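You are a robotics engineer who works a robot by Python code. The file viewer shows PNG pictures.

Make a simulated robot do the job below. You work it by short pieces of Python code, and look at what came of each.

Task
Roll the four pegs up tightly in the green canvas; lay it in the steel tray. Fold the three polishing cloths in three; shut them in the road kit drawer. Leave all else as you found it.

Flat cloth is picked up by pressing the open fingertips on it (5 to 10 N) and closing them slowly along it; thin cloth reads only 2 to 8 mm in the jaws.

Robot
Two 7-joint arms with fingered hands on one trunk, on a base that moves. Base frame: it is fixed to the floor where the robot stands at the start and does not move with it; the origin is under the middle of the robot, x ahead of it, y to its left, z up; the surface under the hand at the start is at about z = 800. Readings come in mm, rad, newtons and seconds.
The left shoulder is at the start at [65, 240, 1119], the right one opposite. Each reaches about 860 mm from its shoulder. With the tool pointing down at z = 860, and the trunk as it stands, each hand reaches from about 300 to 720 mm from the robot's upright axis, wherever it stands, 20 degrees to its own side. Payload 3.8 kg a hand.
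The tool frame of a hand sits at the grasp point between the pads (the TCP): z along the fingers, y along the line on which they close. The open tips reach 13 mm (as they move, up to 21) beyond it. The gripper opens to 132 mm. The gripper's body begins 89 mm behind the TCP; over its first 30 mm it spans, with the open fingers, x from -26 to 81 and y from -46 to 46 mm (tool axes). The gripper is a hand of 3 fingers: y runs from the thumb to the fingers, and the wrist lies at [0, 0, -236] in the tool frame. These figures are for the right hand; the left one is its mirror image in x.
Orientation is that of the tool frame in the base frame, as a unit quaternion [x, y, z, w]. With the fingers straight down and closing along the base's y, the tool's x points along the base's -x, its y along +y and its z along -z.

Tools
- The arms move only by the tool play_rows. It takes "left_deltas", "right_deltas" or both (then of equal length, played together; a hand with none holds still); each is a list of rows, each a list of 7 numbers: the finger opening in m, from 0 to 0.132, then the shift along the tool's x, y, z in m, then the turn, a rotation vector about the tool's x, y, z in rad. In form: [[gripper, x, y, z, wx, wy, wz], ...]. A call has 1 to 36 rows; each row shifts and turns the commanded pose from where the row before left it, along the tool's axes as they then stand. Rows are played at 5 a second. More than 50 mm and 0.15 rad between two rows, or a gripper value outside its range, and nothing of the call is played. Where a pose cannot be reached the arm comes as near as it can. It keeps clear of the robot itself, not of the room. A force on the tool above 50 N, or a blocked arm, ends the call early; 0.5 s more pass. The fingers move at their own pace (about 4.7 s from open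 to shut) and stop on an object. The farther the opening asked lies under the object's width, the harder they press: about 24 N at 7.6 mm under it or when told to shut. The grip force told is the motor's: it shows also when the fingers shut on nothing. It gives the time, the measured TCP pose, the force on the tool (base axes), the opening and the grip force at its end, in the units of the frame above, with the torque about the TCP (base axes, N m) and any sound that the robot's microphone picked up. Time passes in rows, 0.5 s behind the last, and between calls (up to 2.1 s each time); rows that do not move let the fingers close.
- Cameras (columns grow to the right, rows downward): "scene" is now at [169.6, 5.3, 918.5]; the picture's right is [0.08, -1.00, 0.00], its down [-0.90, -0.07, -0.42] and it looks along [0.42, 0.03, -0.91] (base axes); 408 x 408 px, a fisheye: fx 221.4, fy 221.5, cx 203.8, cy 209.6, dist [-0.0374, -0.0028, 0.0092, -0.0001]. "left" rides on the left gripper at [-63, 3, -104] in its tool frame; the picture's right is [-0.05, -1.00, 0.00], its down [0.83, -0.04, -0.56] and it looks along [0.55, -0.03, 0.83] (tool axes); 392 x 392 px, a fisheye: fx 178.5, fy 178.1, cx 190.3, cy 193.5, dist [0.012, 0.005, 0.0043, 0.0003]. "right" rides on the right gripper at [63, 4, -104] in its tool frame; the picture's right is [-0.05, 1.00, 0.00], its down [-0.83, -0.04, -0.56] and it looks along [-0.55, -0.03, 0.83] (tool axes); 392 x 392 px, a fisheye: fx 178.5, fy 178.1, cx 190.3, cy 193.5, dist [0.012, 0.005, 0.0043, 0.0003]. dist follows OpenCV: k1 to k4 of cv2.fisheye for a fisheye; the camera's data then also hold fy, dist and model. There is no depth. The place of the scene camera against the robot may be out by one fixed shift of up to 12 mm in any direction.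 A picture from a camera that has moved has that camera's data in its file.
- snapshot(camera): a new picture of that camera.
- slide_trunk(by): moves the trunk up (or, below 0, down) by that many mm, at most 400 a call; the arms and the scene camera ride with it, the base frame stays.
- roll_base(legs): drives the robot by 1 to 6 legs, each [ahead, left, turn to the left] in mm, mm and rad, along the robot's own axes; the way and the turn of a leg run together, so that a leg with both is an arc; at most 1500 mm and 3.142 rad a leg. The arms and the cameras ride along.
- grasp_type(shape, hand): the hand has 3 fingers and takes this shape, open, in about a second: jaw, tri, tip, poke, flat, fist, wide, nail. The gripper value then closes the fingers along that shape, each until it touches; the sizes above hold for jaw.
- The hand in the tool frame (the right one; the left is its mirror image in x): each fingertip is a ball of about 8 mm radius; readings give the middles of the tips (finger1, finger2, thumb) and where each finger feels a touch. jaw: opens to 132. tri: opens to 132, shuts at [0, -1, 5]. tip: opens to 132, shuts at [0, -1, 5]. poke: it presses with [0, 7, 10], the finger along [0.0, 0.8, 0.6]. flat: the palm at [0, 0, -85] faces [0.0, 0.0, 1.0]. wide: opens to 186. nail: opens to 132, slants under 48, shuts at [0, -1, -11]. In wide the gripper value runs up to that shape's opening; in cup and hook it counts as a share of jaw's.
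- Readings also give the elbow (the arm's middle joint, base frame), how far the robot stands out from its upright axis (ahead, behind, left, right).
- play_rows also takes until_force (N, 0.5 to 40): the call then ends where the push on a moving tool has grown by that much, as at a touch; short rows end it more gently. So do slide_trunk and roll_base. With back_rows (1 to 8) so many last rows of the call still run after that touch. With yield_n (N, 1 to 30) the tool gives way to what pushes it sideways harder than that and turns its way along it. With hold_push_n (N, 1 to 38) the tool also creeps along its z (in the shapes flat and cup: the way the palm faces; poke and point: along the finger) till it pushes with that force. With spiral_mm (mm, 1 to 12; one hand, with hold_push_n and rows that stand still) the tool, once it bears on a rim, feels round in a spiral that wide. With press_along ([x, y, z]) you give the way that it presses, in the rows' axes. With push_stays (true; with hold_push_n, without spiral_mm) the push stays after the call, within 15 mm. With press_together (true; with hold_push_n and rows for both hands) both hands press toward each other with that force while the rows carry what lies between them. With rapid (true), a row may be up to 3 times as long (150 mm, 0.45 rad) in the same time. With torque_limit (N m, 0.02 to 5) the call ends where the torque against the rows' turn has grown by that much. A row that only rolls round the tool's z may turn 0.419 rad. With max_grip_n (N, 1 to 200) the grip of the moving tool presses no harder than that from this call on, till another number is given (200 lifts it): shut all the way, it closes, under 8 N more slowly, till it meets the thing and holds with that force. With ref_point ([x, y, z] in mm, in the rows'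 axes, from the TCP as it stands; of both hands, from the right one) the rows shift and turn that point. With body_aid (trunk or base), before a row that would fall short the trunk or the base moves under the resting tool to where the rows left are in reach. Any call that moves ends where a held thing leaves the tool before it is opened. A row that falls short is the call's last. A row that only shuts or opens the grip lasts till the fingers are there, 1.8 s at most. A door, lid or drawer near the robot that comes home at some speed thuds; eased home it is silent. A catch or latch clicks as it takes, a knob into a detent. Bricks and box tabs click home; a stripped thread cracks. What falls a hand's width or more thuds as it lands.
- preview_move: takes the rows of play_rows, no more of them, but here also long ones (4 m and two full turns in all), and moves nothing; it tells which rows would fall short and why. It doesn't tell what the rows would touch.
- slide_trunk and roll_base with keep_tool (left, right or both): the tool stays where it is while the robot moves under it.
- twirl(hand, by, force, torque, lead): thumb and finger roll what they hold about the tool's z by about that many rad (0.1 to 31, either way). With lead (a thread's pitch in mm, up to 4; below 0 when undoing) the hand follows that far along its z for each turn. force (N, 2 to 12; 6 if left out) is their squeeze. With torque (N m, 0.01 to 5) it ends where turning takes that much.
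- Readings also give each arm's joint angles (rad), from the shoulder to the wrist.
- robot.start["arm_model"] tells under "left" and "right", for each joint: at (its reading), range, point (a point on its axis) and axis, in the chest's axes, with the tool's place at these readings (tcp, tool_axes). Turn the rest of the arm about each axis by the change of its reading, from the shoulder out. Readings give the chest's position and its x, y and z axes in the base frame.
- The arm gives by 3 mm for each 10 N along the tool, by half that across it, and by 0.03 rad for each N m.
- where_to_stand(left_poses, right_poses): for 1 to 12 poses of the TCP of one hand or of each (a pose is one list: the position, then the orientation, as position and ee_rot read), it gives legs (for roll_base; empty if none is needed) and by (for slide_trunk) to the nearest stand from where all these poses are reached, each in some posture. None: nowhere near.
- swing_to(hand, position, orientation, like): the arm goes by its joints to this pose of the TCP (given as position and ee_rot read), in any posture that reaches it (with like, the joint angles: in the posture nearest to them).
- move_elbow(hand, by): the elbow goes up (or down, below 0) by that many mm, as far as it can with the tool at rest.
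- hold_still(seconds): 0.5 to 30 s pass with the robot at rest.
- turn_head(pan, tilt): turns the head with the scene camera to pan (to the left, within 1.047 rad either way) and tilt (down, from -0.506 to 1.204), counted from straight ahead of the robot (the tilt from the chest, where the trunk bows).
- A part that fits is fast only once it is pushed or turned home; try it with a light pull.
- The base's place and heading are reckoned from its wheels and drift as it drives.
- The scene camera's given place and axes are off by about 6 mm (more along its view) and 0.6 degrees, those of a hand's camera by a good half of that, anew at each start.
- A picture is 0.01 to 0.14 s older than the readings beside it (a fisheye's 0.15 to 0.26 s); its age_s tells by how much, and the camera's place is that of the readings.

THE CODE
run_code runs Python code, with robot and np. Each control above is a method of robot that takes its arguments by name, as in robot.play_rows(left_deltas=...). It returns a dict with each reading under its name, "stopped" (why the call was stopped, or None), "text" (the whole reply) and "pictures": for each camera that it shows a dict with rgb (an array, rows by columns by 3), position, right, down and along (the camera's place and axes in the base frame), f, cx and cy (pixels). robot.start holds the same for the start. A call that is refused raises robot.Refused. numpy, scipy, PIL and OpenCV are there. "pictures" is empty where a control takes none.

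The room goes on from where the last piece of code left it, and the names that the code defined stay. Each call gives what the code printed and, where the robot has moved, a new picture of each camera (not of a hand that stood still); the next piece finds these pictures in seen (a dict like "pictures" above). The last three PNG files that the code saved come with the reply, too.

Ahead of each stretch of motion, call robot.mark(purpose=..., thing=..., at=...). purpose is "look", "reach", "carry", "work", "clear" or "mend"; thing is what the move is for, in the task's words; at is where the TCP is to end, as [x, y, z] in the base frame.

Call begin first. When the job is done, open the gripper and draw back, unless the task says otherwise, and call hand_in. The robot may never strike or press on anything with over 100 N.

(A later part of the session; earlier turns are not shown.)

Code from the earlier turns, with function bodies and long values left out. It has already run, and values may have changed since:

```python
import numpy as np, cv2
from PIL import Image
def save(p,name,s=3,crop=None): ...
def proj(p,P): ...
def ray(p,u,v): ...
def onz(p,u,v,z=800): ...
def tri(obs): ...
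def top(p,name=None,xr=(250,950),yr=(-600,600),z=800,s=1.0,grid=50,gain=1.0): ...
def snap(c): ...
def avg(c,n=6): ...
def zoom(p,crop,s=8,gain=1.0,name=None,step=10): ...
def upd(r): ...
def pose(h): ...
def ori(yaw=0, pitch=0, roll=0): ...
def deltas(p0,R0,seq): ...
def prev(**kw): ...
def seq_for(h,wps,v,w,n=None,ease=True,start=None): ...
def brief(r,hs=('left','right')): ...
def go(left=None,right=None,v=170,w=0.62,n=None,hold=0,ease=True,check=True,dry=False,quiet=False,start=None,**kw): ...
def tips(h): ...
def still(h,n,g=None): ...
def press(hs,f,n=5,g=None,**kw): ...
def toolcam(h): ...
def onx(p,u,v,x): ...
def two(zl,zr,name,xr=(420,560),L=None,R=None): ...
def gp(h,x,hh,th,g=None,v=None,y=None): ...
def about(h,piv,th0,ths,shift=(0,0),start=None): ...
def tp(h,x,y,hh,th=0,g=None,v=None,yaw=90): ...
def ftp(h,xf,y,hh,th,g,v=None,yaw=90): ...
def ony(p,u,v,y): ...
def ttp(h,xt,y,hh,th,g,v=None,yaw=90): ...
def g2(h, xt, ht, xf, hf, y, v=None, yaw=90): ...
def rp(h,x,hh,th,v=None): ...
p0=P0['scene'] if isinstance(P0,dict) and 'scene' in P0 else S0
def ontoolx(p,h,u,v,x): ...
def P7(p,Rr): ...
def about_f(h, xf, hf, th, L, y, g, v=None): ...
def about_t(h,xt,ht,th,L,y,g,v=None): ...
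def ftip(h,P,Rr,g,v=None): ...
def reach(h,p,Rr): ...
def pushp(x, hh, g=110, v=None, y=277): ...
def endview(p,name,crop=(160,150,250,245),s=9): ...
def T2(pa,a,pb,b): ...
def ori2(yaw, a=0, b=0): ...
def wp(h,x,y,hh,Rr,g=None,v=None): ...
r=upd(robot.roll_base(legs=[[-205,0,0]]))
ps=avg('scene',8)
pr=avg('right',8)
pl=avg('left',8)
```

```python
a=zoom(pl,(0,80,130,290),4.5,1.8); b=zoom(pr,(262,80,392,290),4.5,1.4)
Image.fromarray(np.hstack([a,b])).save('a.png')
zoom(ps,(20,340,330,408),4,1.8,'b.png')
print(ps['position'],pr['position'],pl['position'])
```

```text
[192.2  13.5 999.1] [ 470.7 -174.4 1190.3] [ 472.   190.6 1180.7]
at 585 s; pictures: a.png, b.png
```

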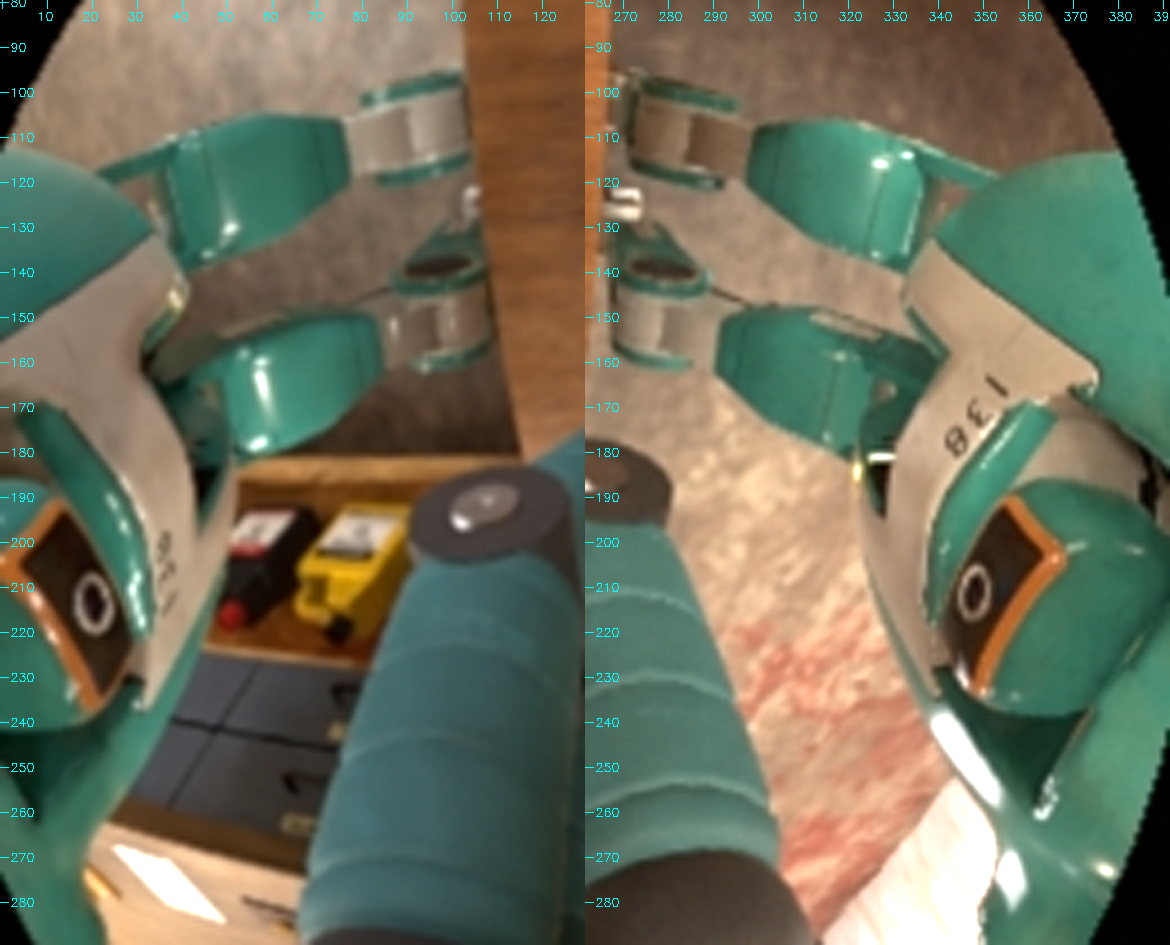

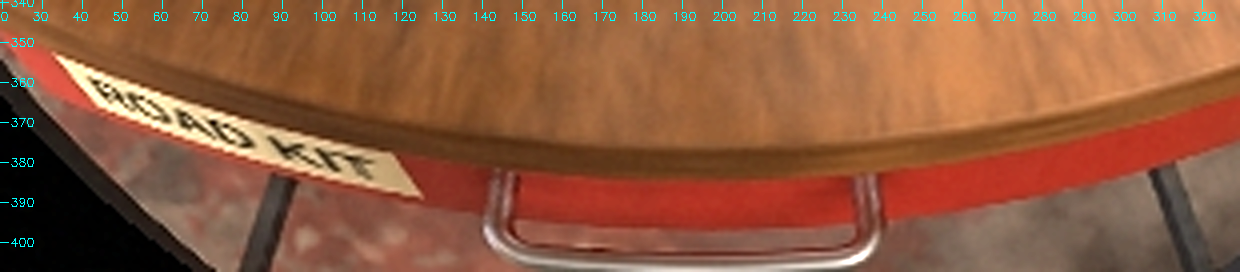

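```python
print('knee L',T2(pl,(92,108),pr,(279,152)))
print('thigh top L',T2(pl,(42,124),pr,(320,165)))
print('thigh low L',T2(pl,(76,112),pr,(292,157)))
print('chest front',T2(pl,(49,186),pr,(323,186)),'chest plate',T2(pl,(43,195),pr,(329,193)),'lens',T2(pl,(20,213),pr,(348,212)))
print('handle L',T2(p0,(139,191),ps,(145,400)),'handle R',T2(p0,(243,195),ps,(236,400)),'mid',T2(p0,(191,195.5),ps,(190,405)))
print('root L',T2(p0,(142.5,169),ps,(146,381)),'label',T2(p0,(121,184.5),ps,(124.5,388.5)))
for u,v in ((103,100),(107,130),(115,178)): print('edge L',np.round(onz(pl,u,v,805.5),1))
for u,v in ((266,100),(264,130),(262,160)): print('edge R',np.round(onz(pr,u,v,801.3),1))
for nm,u,v in (('face BL',29,187),('face BR',374,200),('face TL',10,165),('face TR',399,180),('face top mid',200,153.5),('face bot mid',200,190.5)): print(nm,np.round(onx(p0,u,v,305),0),np.round(onx(p0,u,v,320),0))
```

```text
knee L (array([ 47.3, 120.1, 425.9]), 16.9)
thigh top L (array([-80.2, 105.4, 612.2]), 32.7)
thigh low L (array([  7.5, 118. , 494.7]), 21.1)
chest front (array([174.5,  14. , 907.9]), 12.7) chest plate (array([180.6,  12. , 939.5]), 12.6) lens (array([ 171.1,   15.7, 1003.6]), 16.0)
handle L (array([305.8, 100.2, 670.8]), 5.0) handle R (array([320.7, -36.6, 649.2]), 2.7) mid (array([311.8,  34. , 653.1]), 0.2)
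root L (array([343.4, 104.8, 667.5]), 4.3) label (array([333.4, 146.5, 638.1]), 4.4)
edge L [285.5 170.9 805.5]
edge L [289.  101.9 805.5]
edge L [292.3 -22.6 805.5]
edge R [ 308.  -150.2  801.3]
edge R [307.7 -80.1 801.3]
edge R [304.1  -3.7 801.3]
face BL [305. 327. 668.] [320. 362. 640.]
face BR [ 305. -233.  700.] [ 320. -259.  676.]
face TL [305. 315. 738.] [320. 349. 718.]
face TR [ 305. -236.  758.] [ 320. -263.  740.]
face top mid [305.  20. 753.] [320.  21. 734.]
face bot mid [305.  21. 681.] [320.  22. 654.]
at 585 s; pictures: none, as the robot has not moved
```

```python
robot.mark(purpose='reach',thing='handle of the road kit drawer',at=[250,-60,960])
r=go(left=[([465,140,1072],ori(90,-32),None)],right=[([478,-70,980],ori(90,-20),34)],quiet=True)
r=upd(robot.roll_base(legs=[[-230,8,0]],keep_tool='left')); brief(r); print(r['text'].split('robot x')[1][:40])
r=upd(robot.turn_head(pan=0.0,tilt=0.6))
ps=avg('scene',8); pr=avg('right',8)
save(ps,'s.png',2.6); save(pr,'r.png',2.6)
```

```text
left p [ 464.5  145.5 1073.8] z [0.53, 0.0, -0.85] y [-0.85, -0.01, -0.53] F [-0.1, -2.1, -0.1] w 1.1 g 5.0 q [2.33, 0.81, -1.82, 1.18, -1.43, 1.09, 0.86]
right p [248.5 -59.  981.5] z [0.34, -0.0, -0.94] y [-0.94, -0.01, -0.34] F [-0.2, -0.1, -0.2] w 33.3 g 0.1 q [2.33, 1.0, -1.76, 2.01, 1.59, -1.2, -1.65]
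t 592.7 stopped None ['stops so far: 1']
, y, heading: [-246.4, 21.0, 0.009]
stan
at 594 s; pictures: scene, right, left, s.png, r.png
```

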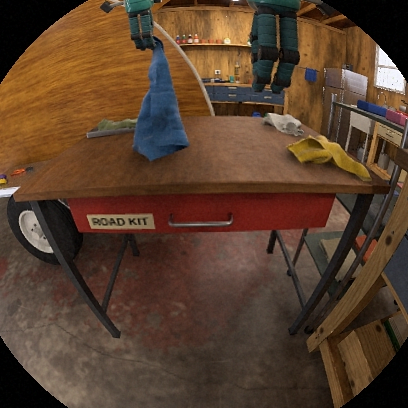

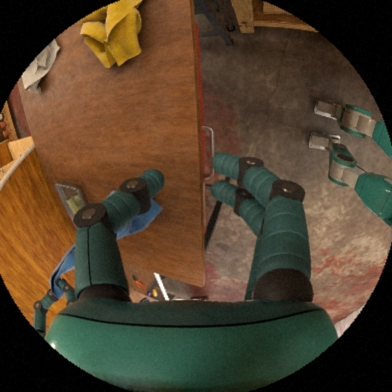

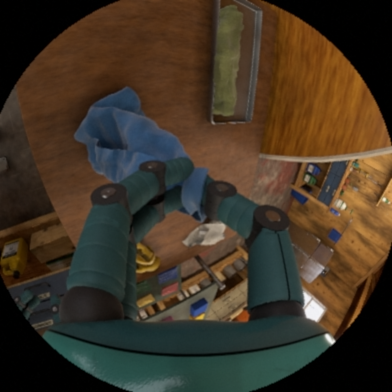

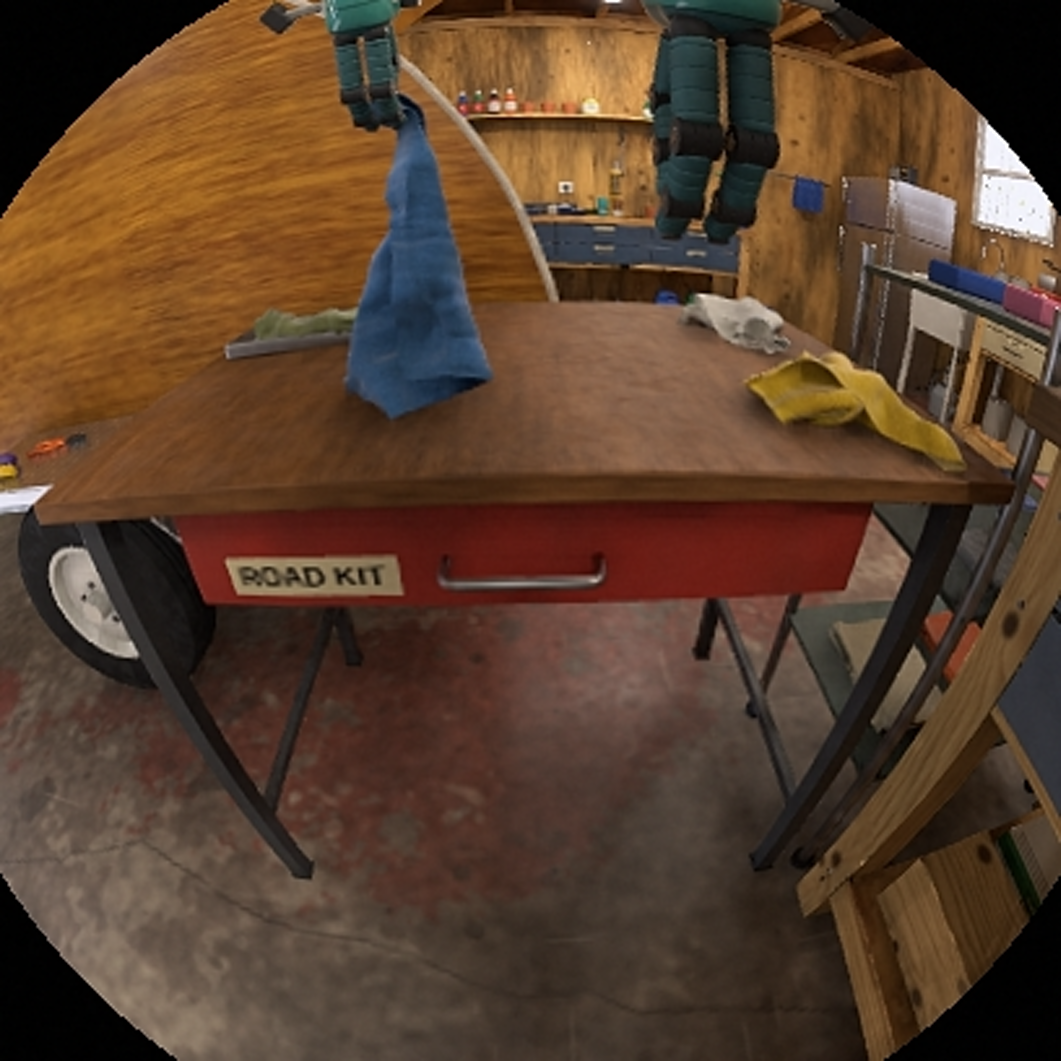

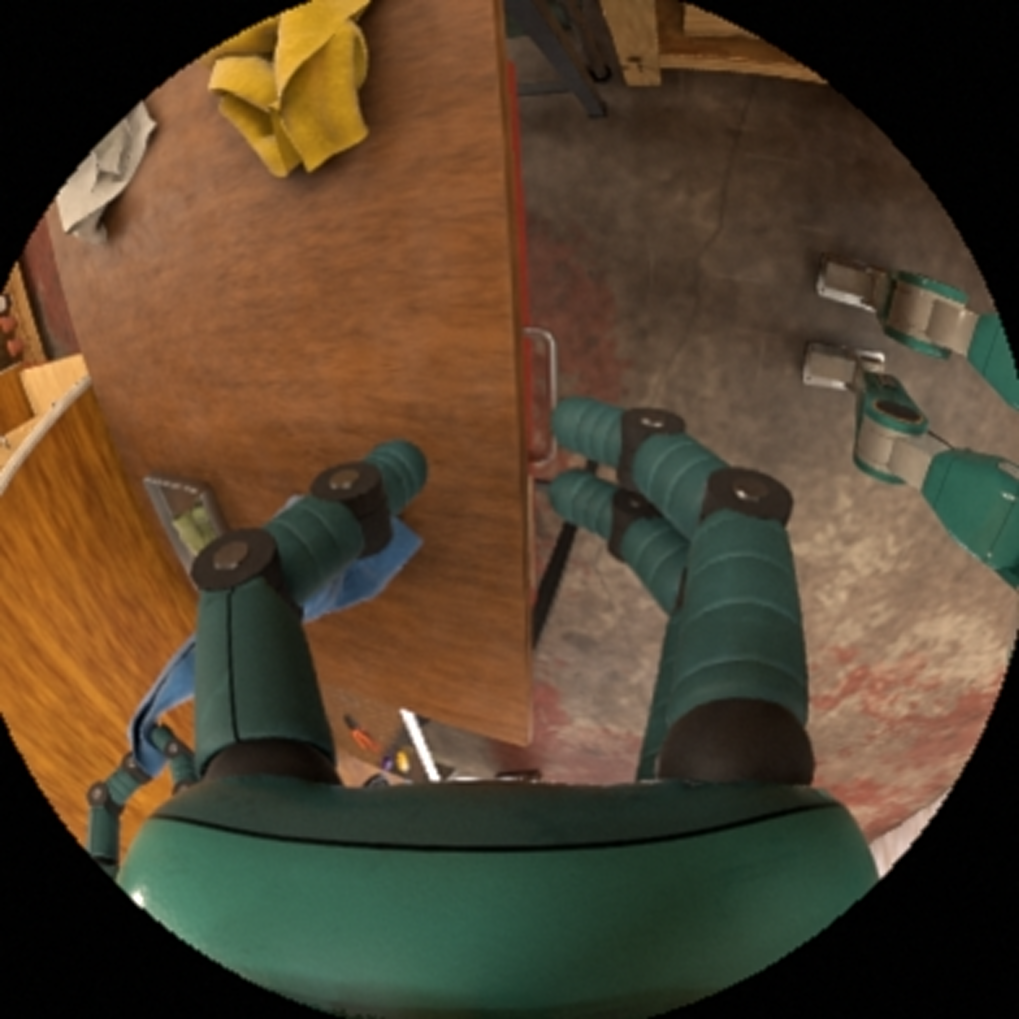

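```python
zoom(ps,(150,185,250,240),10,1.5,'a.png'); zoom(pr,(185,110,235,195),10,1.5,'b.png')
print('bar R',T2(ps,(230,223),pr,(212,128)),'bar L',T2(ps,(172,224.5),pr,(211,178)))
print('root R',T2(ps,(230,214),pr,(202.5,127)),'root L',T2(ps,(172,215),pr,(203.5,179)))
print('table corner L',T2(ps,(15,193),pr,(200,286)),'face BR',T2(ps,(325.5,226),pr,(198,25)))
print('P0 check', T2(p0,(191,195.5),ps,(201,224)))
for nm,u,v in (('face BL',79,231.5),('face BR',325.5,226),('face TL',67,198.5),('face TR',335,194.5),('top edge',200,183),('top under',200,193)): print(nm,np.round(onx(ps,u,v,320 if 'face' in nm else 300),0))
print('bench top',[np.round(ony(ps,396,160,y)) for y in (-350,-400,-450)])
```

```text
bar R (array([303. , -29.5, 699.6]), 8.8) bar L (array([303. ,  91.4, 698.1]), 2.5)
root R (array([322.7, -31.5, 707. ]), 10.7) root L (array([319.6,  91.8, 708.9]), 0.7)
table corner L (array([312.6, 517.1, 775.2]), 1.1) face BR (array([ 334. , -272.8,  666.1]), 1.5)
P0 check (array([276.9,  29.1, 719.2]), 4.7)
face BL [320. 337. 654.]
face BR [ 320. -261.  678.]
face TL [320. 336. 750.]
face TR [ 320. -257.  764.]
top edge [300.  33. 792.]
top under [300.  33. 772.]
bench top [array([ 259., -350.,  884.]), array([ 300., -400.,  873.]), array([ 340., -450.,  861.])]
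at 594 s; pictures: a.png, b.png
```

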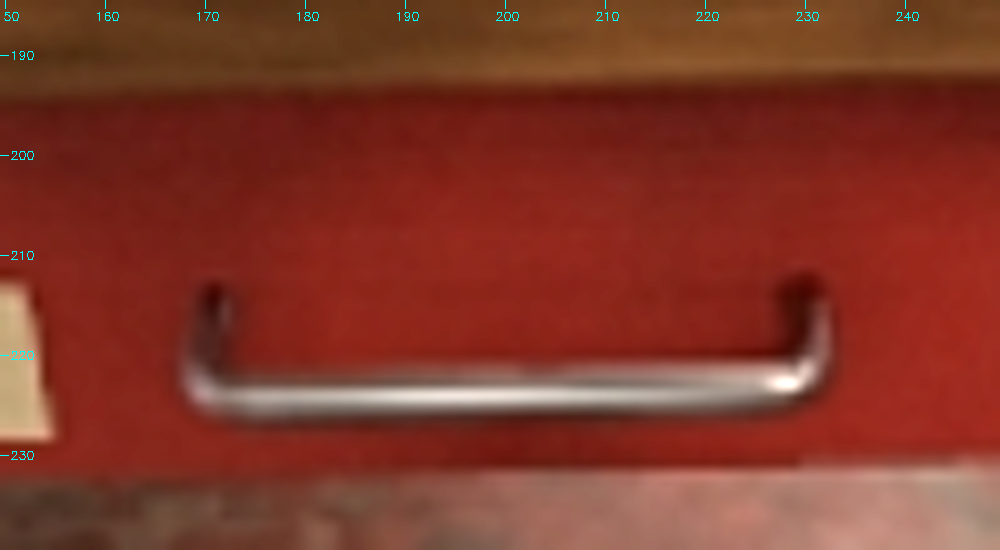

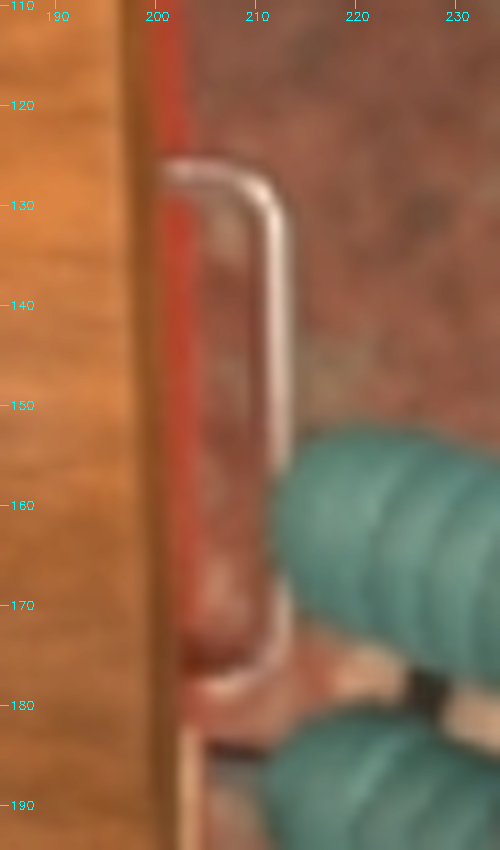

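```python
robot.mark(purpose='reach',thing='handle of the road kit drawer',at=[240,30,742])
R=[([215,-20,880],ori(90,-36),34),([205,22,790],ori(90,-52),34),([236,30,742],ori(90,-58),34,90)]
go(right=R+[([305,30,700],ori(90,-58),34),([230,30,700],ori(90,-45),0),([130,30,700],ori(90,-30),0)],dry=True)
r=go(right=R,hold=1); print(r['right_elbow'])
pr2=avg('right',8); ps=avg('scene',4); save(pr2,'r.png',2.6)
```

```text
PREVIEW n=20: every row is in reach
right p [235.8  30.7 741.5] z [0.85, 0.0, -0.53] y [-0.53, 0.0, -0.85] F [-0.7, 0.1, -0.2] w 33.3 g 0.1 q [1.85, 0.26, -2.14, 1.85, 0.39, -1.57, -0.62]
t 596.7 stopped None ["right joints allow a turn about the tool's z of: [5.236, -2.793]", 'stops so far: 1']
[137.1, -152.0, 1081.9]
at 597 s; pictures: scene, right, r.png
```

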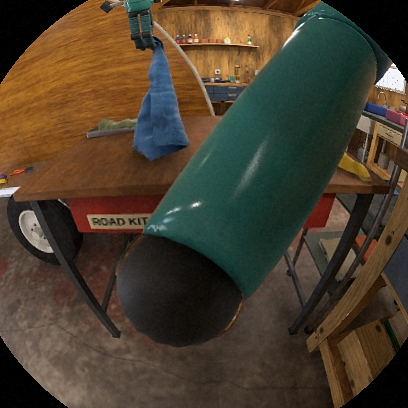

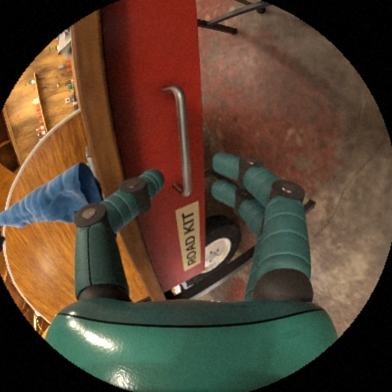

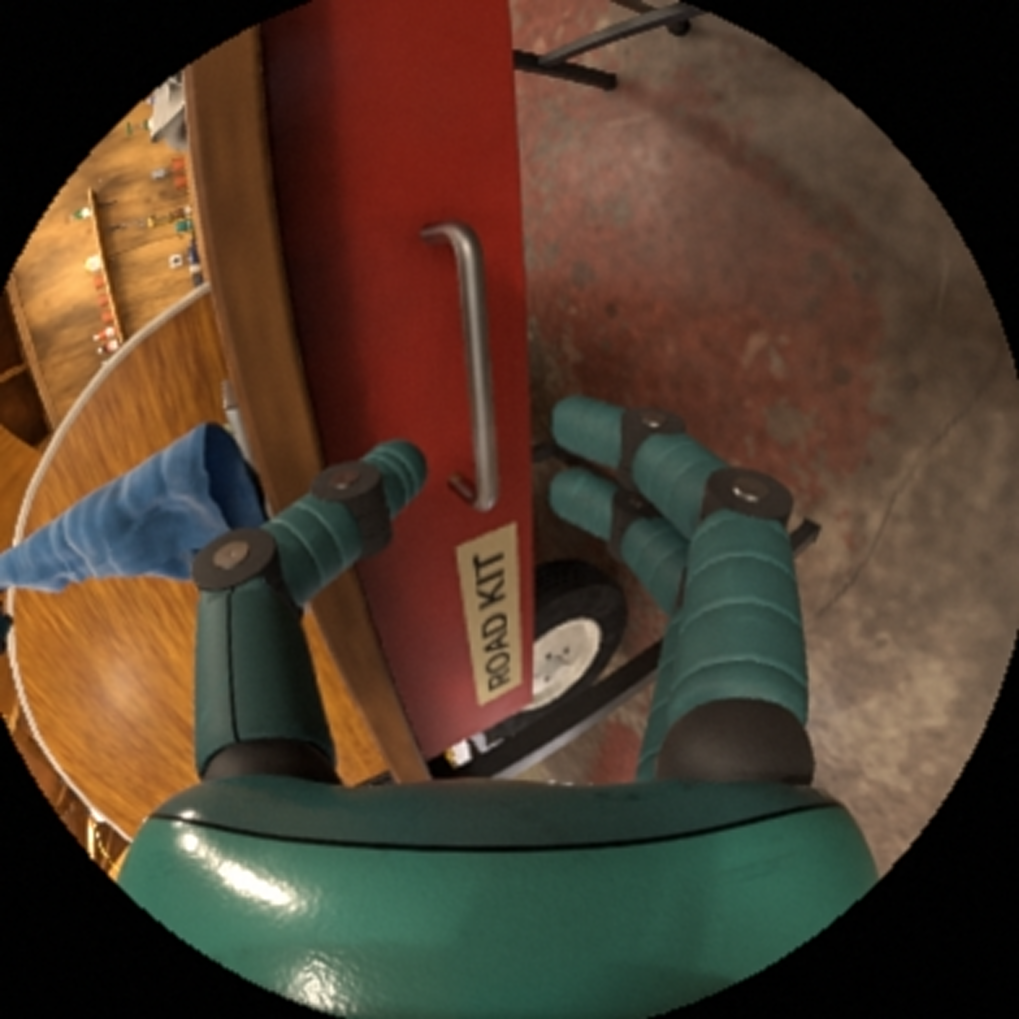

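```python
print('bend R',T2(pr2,(179.5,90.5),pr,(211,128.5)),'bend L',T2(pr2,(186.5,193),pr,(211,176.5)))
print('root R',T2(pr2,(163,90),pr,(202,127)),'root L',T2(pr2,(174,185),pr,(203.5,178)))
for x in (285,295,305): print(x,[np.round(onx(pr2,u,v,x),1).tolist() for u,v in ((179.5,90.5),(184,140),(186.5,193))], 'dia',np.round(np.linalg.norm(onx(pr2,179.5,140,x)-onx(pr2,189,140,x)),1))
for x in (290,300,310): print('edge',x,np.round(onx(pr2,82,100,x),1),np.round(onx(pr2,108,100,x),1))
for x in (315,325,335): print('root',x,np.round(onx(pr2,163,90,x),1),np.round(onx(pr2,174,185,x),1),'bottom',np.round(onx(pr2,202,140,x),1))
```

```text
bend R (array([301.9, -32.7, 707. ]), 3.0) bend L (array([300.8,  82.8, 708.7]), 0.4)
root R (array([319.5, -35.8, 715.6]), 5.4) root L (array([318.4,  81.6, 716.3]), 6.8)
285 [[285.0, -31.4, 716.8], [285.0, 13.7, 715.8], [285.0, 71.1, 717.4]] dia 10.1
295 [[295.0, -31.3, 711.3], [295.0, 17.1, 710.2], [295.0, 78.7, 711.9]] dia 10.8
305 [[305.0, -31.2, 705.8], [305.0, 20.4, 704.7], [305.0, 86.2, 706.5]] dia 11.6
edge 290 [290.  -36.8 794.2] [290.  -32.1 775.1]
edge 300 [300.  -37.1 794.3] [300.  -32.1 773.8]
edge 310 [310.  -37.3 794.4] [310.  -32.  772.6]
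root 315 [315.  -33.2 718.5] [315.   75.7 717.2] bottom [315.   28.6 674.8]
root 325 [325.  -33.2 714. ] [325.   82.1 712.7] bottom [325.   32.3 667.8]
root 335 [335.  -33.2 709.6] [335.   88.6 708.2] bottom [335.   35.9 660.8]
at 597 s; pictures: none, as the robot has not moved
```

```python
robot.mark(purpose='reach',thing='handle of the road kit drawer',at=[301,24,707])
r=go(right=[([275,24,723.5],ori(90,-58),23),([301,24,707.2],ori(90,-58),23,30)],v=70,until_force=4,hold=0)
pr3=avg('right',3); zoom(pr3,(120,100,280,250),5,1.3,'a.png')
if not r['stopped']:
    r=press(('right',),None,4,g=0,max_grip_n=22); print(r['right_fingertips'])
    pr3=avg('right',3); zoom(pr3,(120,100,280,250),5,1.3,'b.png')
```

```text
right p [297.4  24.1 710.1] z [0.85, -0.0, -0.52] y [-0.52, -0.0, -0.85] F [-4.2, 0.3, -1.1] w 22.7 g 0.0 q [1.8, 0.26, -2.19, 1.62, 0.34, -1.37, -0.66]
t 600.5 stopped stopped in row 11 (right hand): the force on the tool changed by as much as was asked; the commanded pose now lies on the row's line, as far along as the tool got ['right_touch: [-, -, [0.5, -55.0, -35.3]]', "right joints allow a turn about the tool's z of: [5.411, -2.618]", 'stops so far: 1', "stopped in row 11 (right hand): the force on the tool changed by as much as was asked; the commanded pose now lies on the row's line, as far along as the tool got"]
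at 600 s; pictures: scene, right, a.png
```

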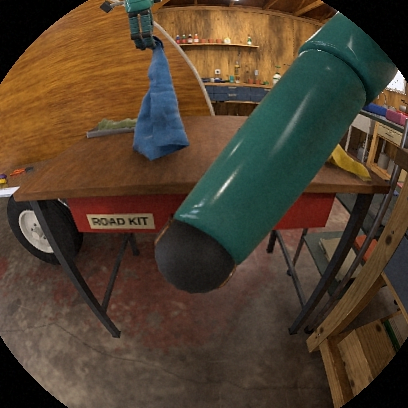

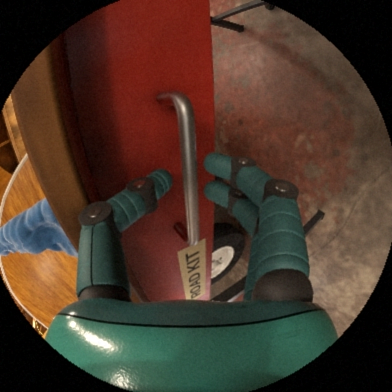

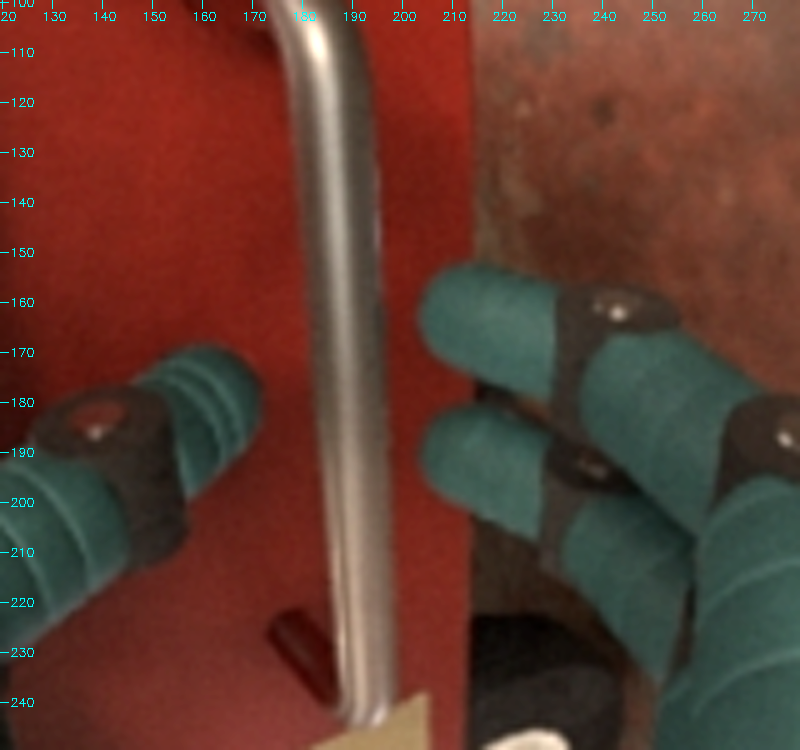

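```python
print(T2(pr2,(179.5,90.5),pr3,(181,99)),T2(pr2,(186.5,193),pr3,(192,242)))
r=go(right=[([297,24,710],ori(90,-63),21),([301.5,24,708],ori(90,-66),18)],n=4,quiet=True)
r=press(('right',),None,3,g=0,max_grip_n=22); print(r['right_fingertips'])
pr3=avg('right',3); zoom(pr3,(120,100,280,250),5,1.3,'b.png')
```

```text
(array([331.6, -31.1, 692.3]), 2.0) (array([298.5,  81.2, 710.3]), 0.5)
right p [305.8  23.4 709.5] z [0.91, 0.0, -0.41] y [-0.41, 0.0, -0.91] F [2.5, 0.9, 0.2] w 0.0 g 21.3 q [1.76, 0.22, -2.23, 1.55, 0.24, -1.46, -0.61]
t 603.2 stopped None ['left_mean force: [0.09, -2.04, 0.05]', 'right_mean force: [-0.01, 0.55, 0.07]', "right joints allow a turn about the tool's z of: [5.236, -2.618]", 'stops so far: 1']
[[12.3, 3.5, 4.4], [-11.8, 3.3, 4.0], [0.8, -2.0, 1.9]]
at 603 s; pictures: scene, right, b.png
```

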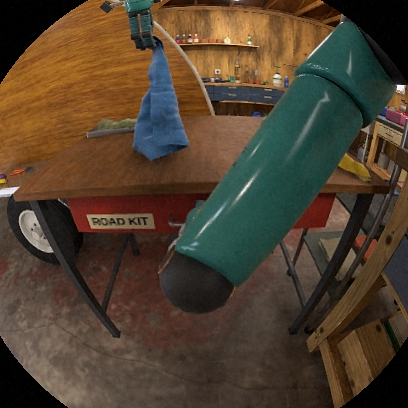

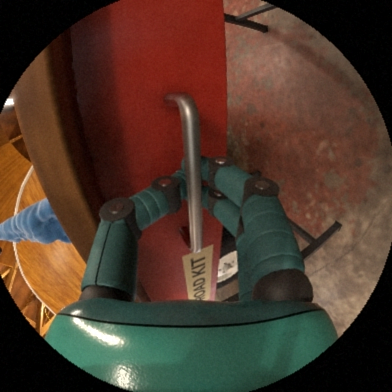

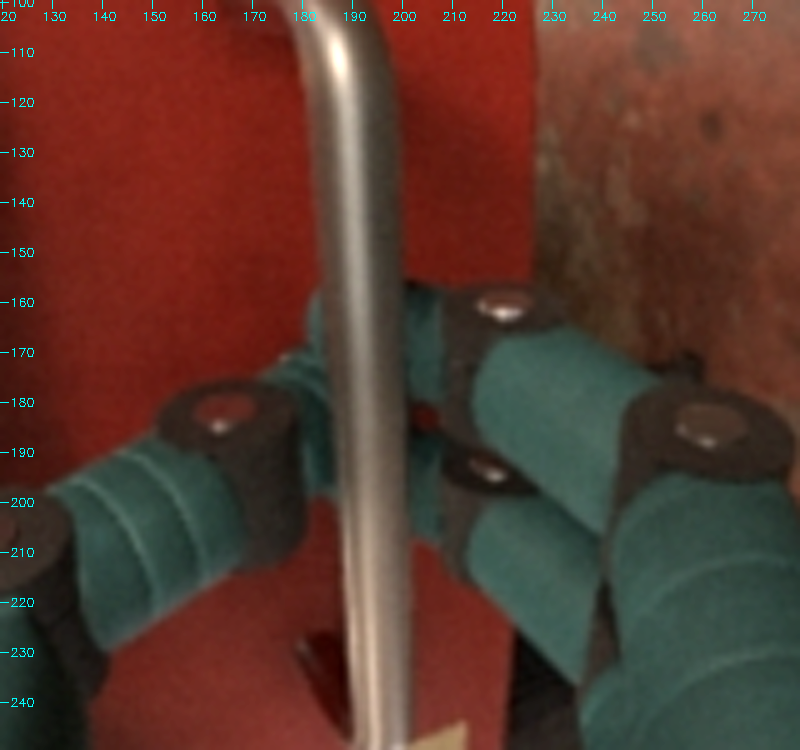

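```python
BZ=714.3; BY=23.6
def barp(x,th,g=None,v=None):
    Rr=ori(90,th); p=np.array([x,BY,BZ])+Rr.apply([0,0,12.0])
    return (p,Rr,g) if v is None else (p,Rr,g,v)
robot.mark(purpose='work',thing='road kit drawer',at=[200,24,706])
r=go(right=[barp(275,-65,v=35),barp(235,-56),barp(190,-44)],v=60,hold=2)
ps=avg('scene',4); pr=avg('right',4); save(pr,'r.png',2.4)
```

```text
right p [204.1  21.3 705.4] z [0.7, 0.0, -0.72] y [-0.72, 0.0, -0.7] F [10.8, -1.6, 0.0] w 0.0 g 22.0 q [1.82, 0.32, -2.1, 1.89, 0.49, -1.41, -0.68]
t 606.3 stopped None ['left_mean force: [0.1, -2.09, 0.02]', 'right_mean force: [10.79, -1.37, -0.16]', 'right_touch: [-, -, [0.2, 0.8, -0.9]]', "right joints allow a turn about the tool's z of: [5.411, -2.967]", 'stops so far: 1']
at 606 s; pictures: scene, right, r.png
```

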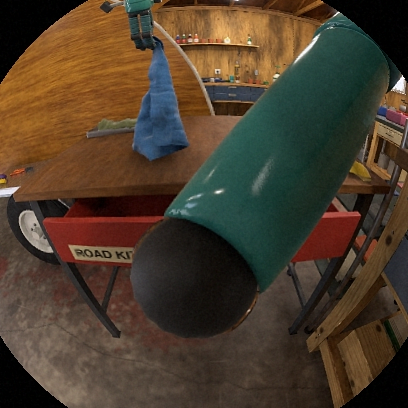

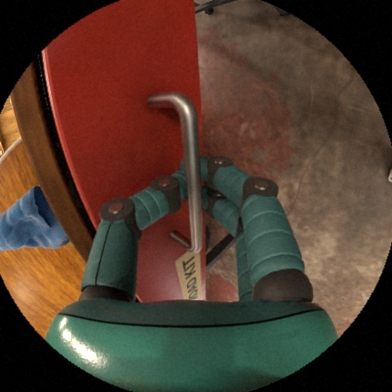

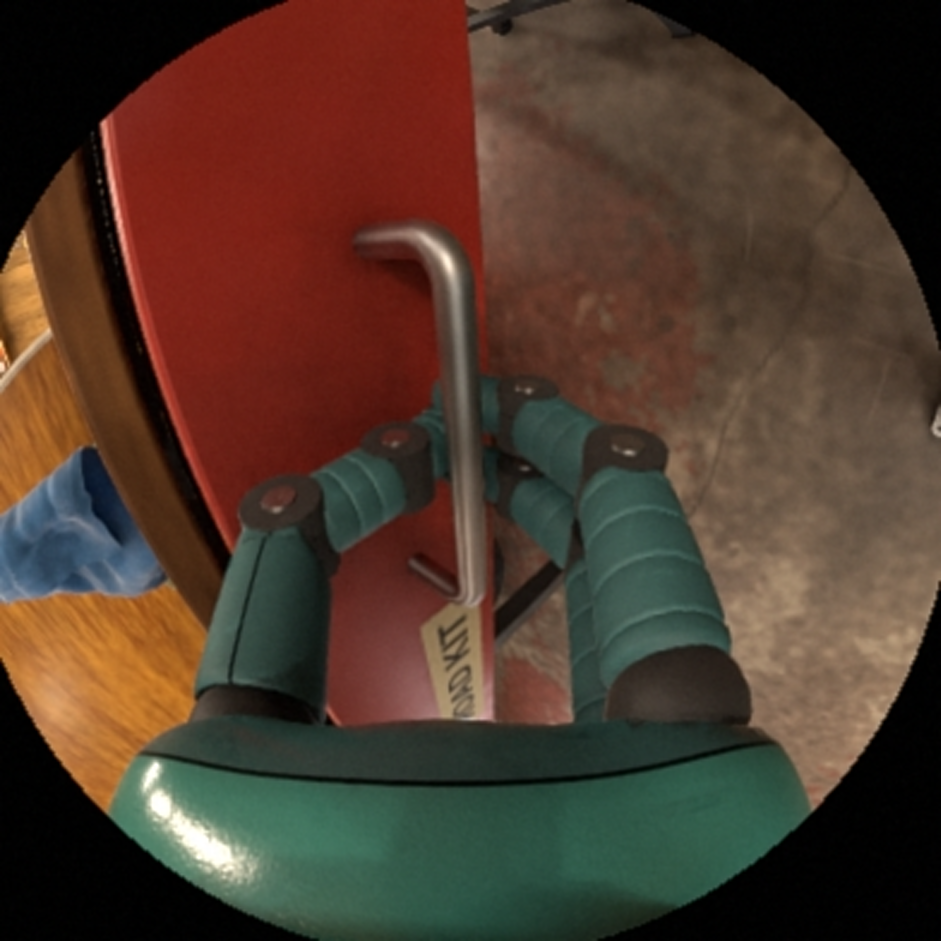

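```python
for x in (130,110,90,70,50):
    print(x); go(right=[barp(160,-33),barp(x,-27)],dry=True)
```

```text
130
PREVIEW n=5: every row is in reach
110
PREVIEW n=6: every row is in reach
90
PREVIEW n=6: every row is in reach
70
PREVIEW n=7: every row is in reach
50
PREVIEW n=7: every row is in reach
at 606 s; pictures: scene
```

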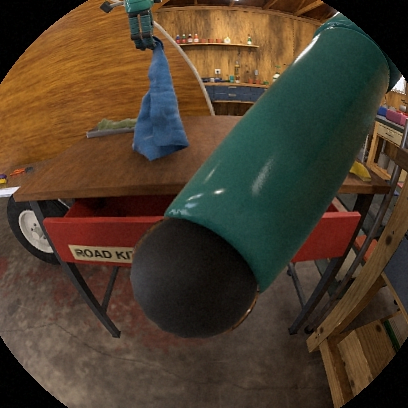

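```python
robot.mark(purpose='work',thing='road kit drawer',at=[118,24,704])
r=go(right=[barp(160,-34),barp(108,-28)],v=50,hold=2); print(r['right_elbow'])
ps=avg('scene',4); pr=avg('right',4); pl=avg('left',4); save(ps,'s.png',2.4)
```

```text
right p [113.4  21.2 702.8] z [0.48, -0.01, -0.88] y [-0.88, 0.0, -0.48] F [11.1, -6.5, -2.3] w 0.0 g 21.9 q [1.82, 0.34, -2.01, 2.06, 0.71, -1.37, -0.7]
t 609.2 stopped None ['left_mean force: [0.08, -2.15, -0.09]', 'right_mean force: [11.04, -6.76, -2.41]', 'right_touch: [-, -, [-0.1, -0.7, -2.8]]', "right joints allow a turn about the tool's z of: [5.411, -3.316]", 'stops so far: 1']
[140.8, -177.0, 1081.9]
at 609 s; pictures: scene, right, s.png
```

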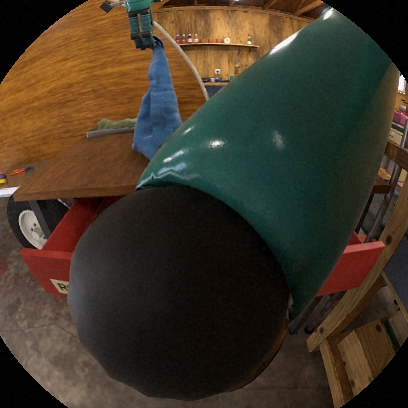

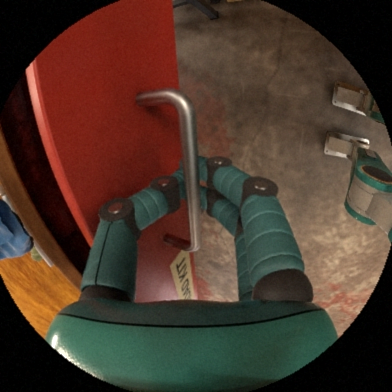

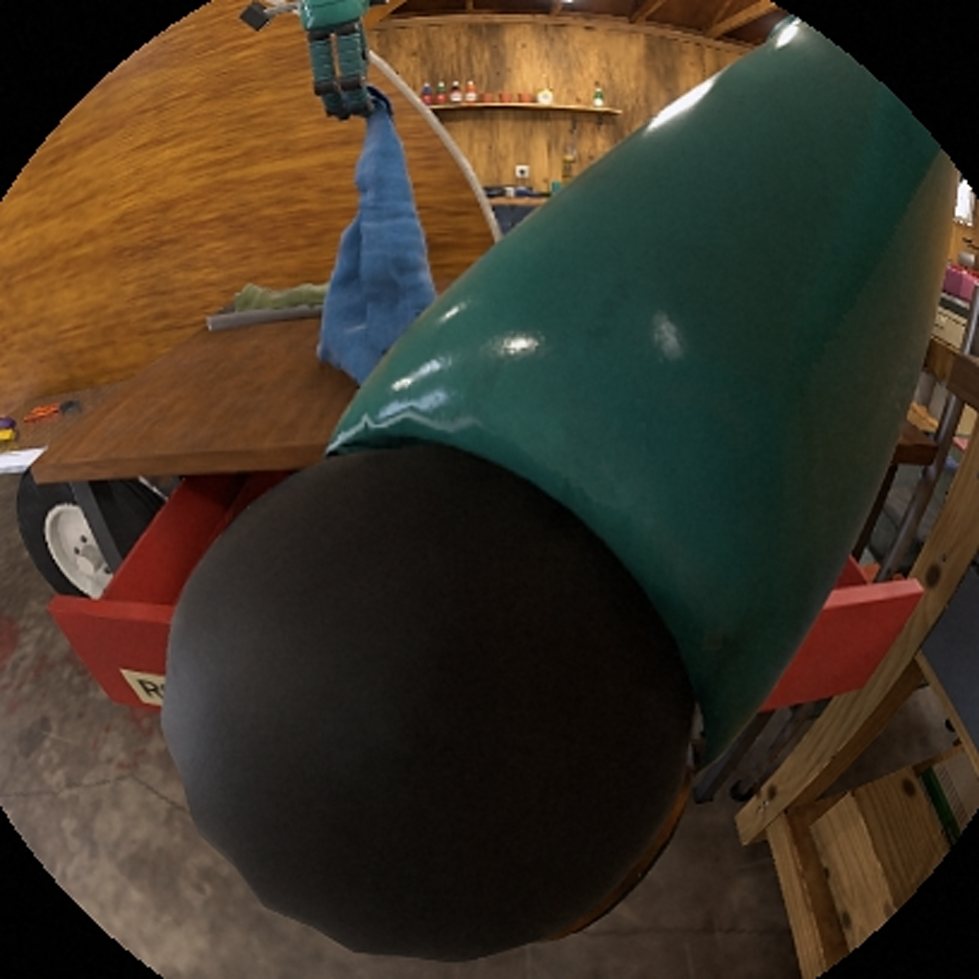

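```python
robot.mark(purpose='work',thing='road kit drawer',at=[-80,16,704])
r=upd(robot.roll_base(legs=[[-190,-5,0]],until_force=12)); brief(r); print(r['text'].split('robot x')[1][:40])
ps=avg('scene',4); pl=avg('left',4); save(pl,'l.png',2.4)
```

```text
left p [ 280.3  141.4 1072.3] z [0.53, 0.01, -0.85] y [-0.85, -0.01, -0.53] F [0.2, -2.1, 0.0] w 1.1 g 5.1 q [2.33, 0.81, -1.82, 1.18, -1.43, 1.09, 0.86]
right p [-68.2  15.7 702.5] z [0.47, -0.01, -0.88] y [-0.88, -0.0, -0.47] F [17.1, -5.3, 0.0] w 0.0 g 22.3 q [1.82, 0.34, -2.01, 2.05, 0.72, -1.36, -0.72]
t 613.6 stopped None ['right_touch: [-, -, [0.5, -2.7, -3.1]]', 'stops so far: 1']
, y, heading: [-434.1, 12.6, 0.016]
stan
at 614 s; pictures: scene, right, left, l.png
```

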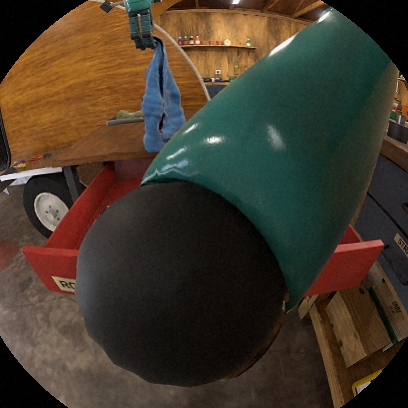

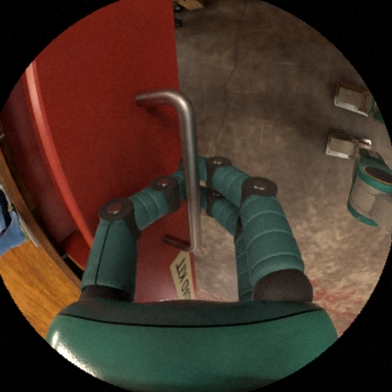

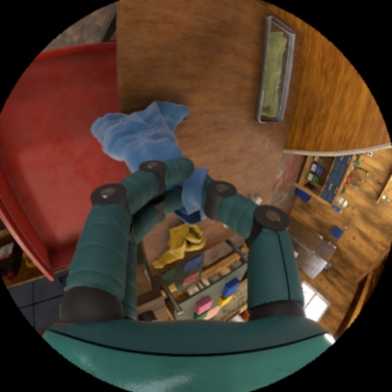

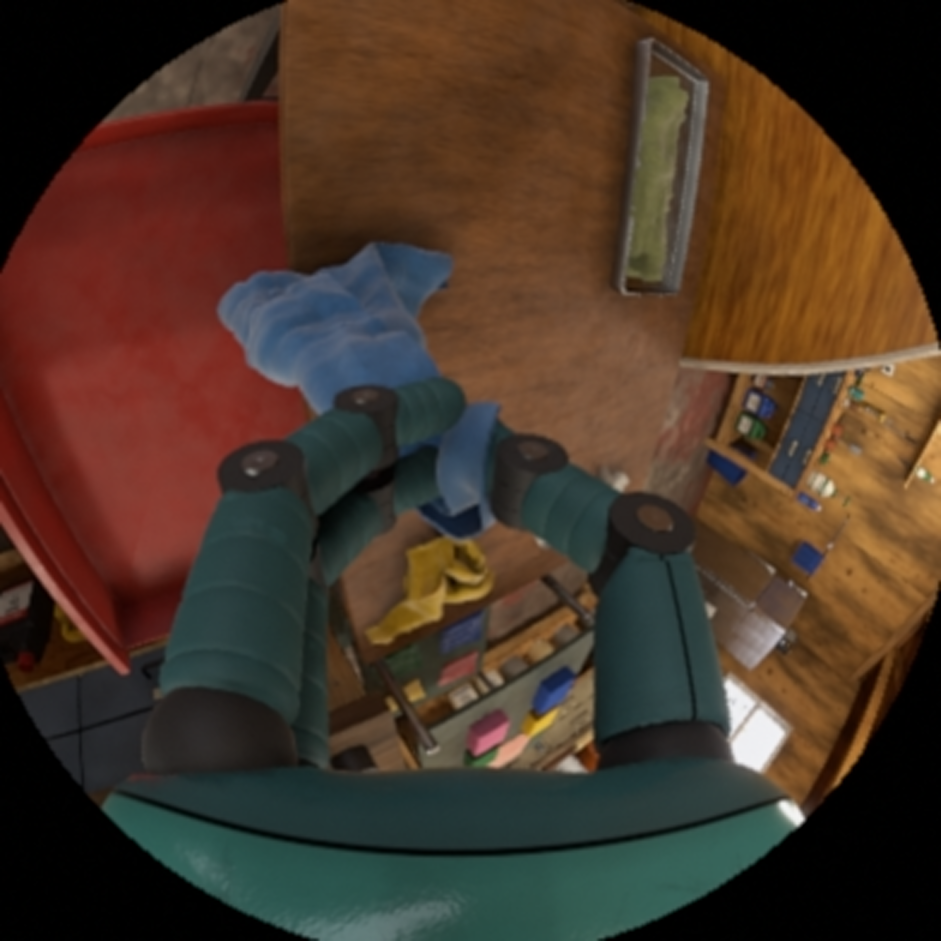

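```python
robot.mark(purpose='clear',thing='road kit drawer',at=[40,-90,900])
p,Rr=pose('right'); print(p)
r=go(right=[(p+[1.5,0,0.5],None,8,4),(p+[1,0,1],None,27,2)],n=5,hold=1)
p,Rr=pose('right')
r=go(right=[(p+[-12,0,26],ori(90,-24),28,60),(p+[-8,-15,85],ori(90,-10),34,120),([30,-90,900],ori(90,0),40)],hold=1)
ps=avg('scene',6); pr=avg('right',6); pl=avg('left',6); save(ps,'s.png',2.6); save(pr,'r.png',2.4)
```

```text
[-68.2  15.7 702.5]
right p [-72.7  16.6 704.8] z [0.48, -0.0, -0.88] y [-0.88, -0.01, -0.48] F [-8.0, 0.0, 1.7] w 27.2 g 0.1 q [1.82, 0.34, -2.01, 2.06, 0.7, -1.38, -0.7]
t 617.1 stopped None ['right_touch: [-, -, [0.4, -60.0, -38.3]]', "right joints allow a turn about the tool's z of: [5.411, -3.142]", 'stops so far: 1']
right p [ 35.8 -90.8 899.3] z [-0.01, -0.01, -1.0] y [-1.0, 0.0, 0.01] F [-0.1, -0.4, -0.1] w 40.0 g 0.0 q [2.07, 0.99, -1.68, 1.86, 1.79, -1.27, -1.88]
t 620.4 stopped None ["right joints allow a turn about the tool's z of: [5.236, -1.047]", 'stops so far: 1']
at 620 s; pictures: scene, right, s.png, r.png
```

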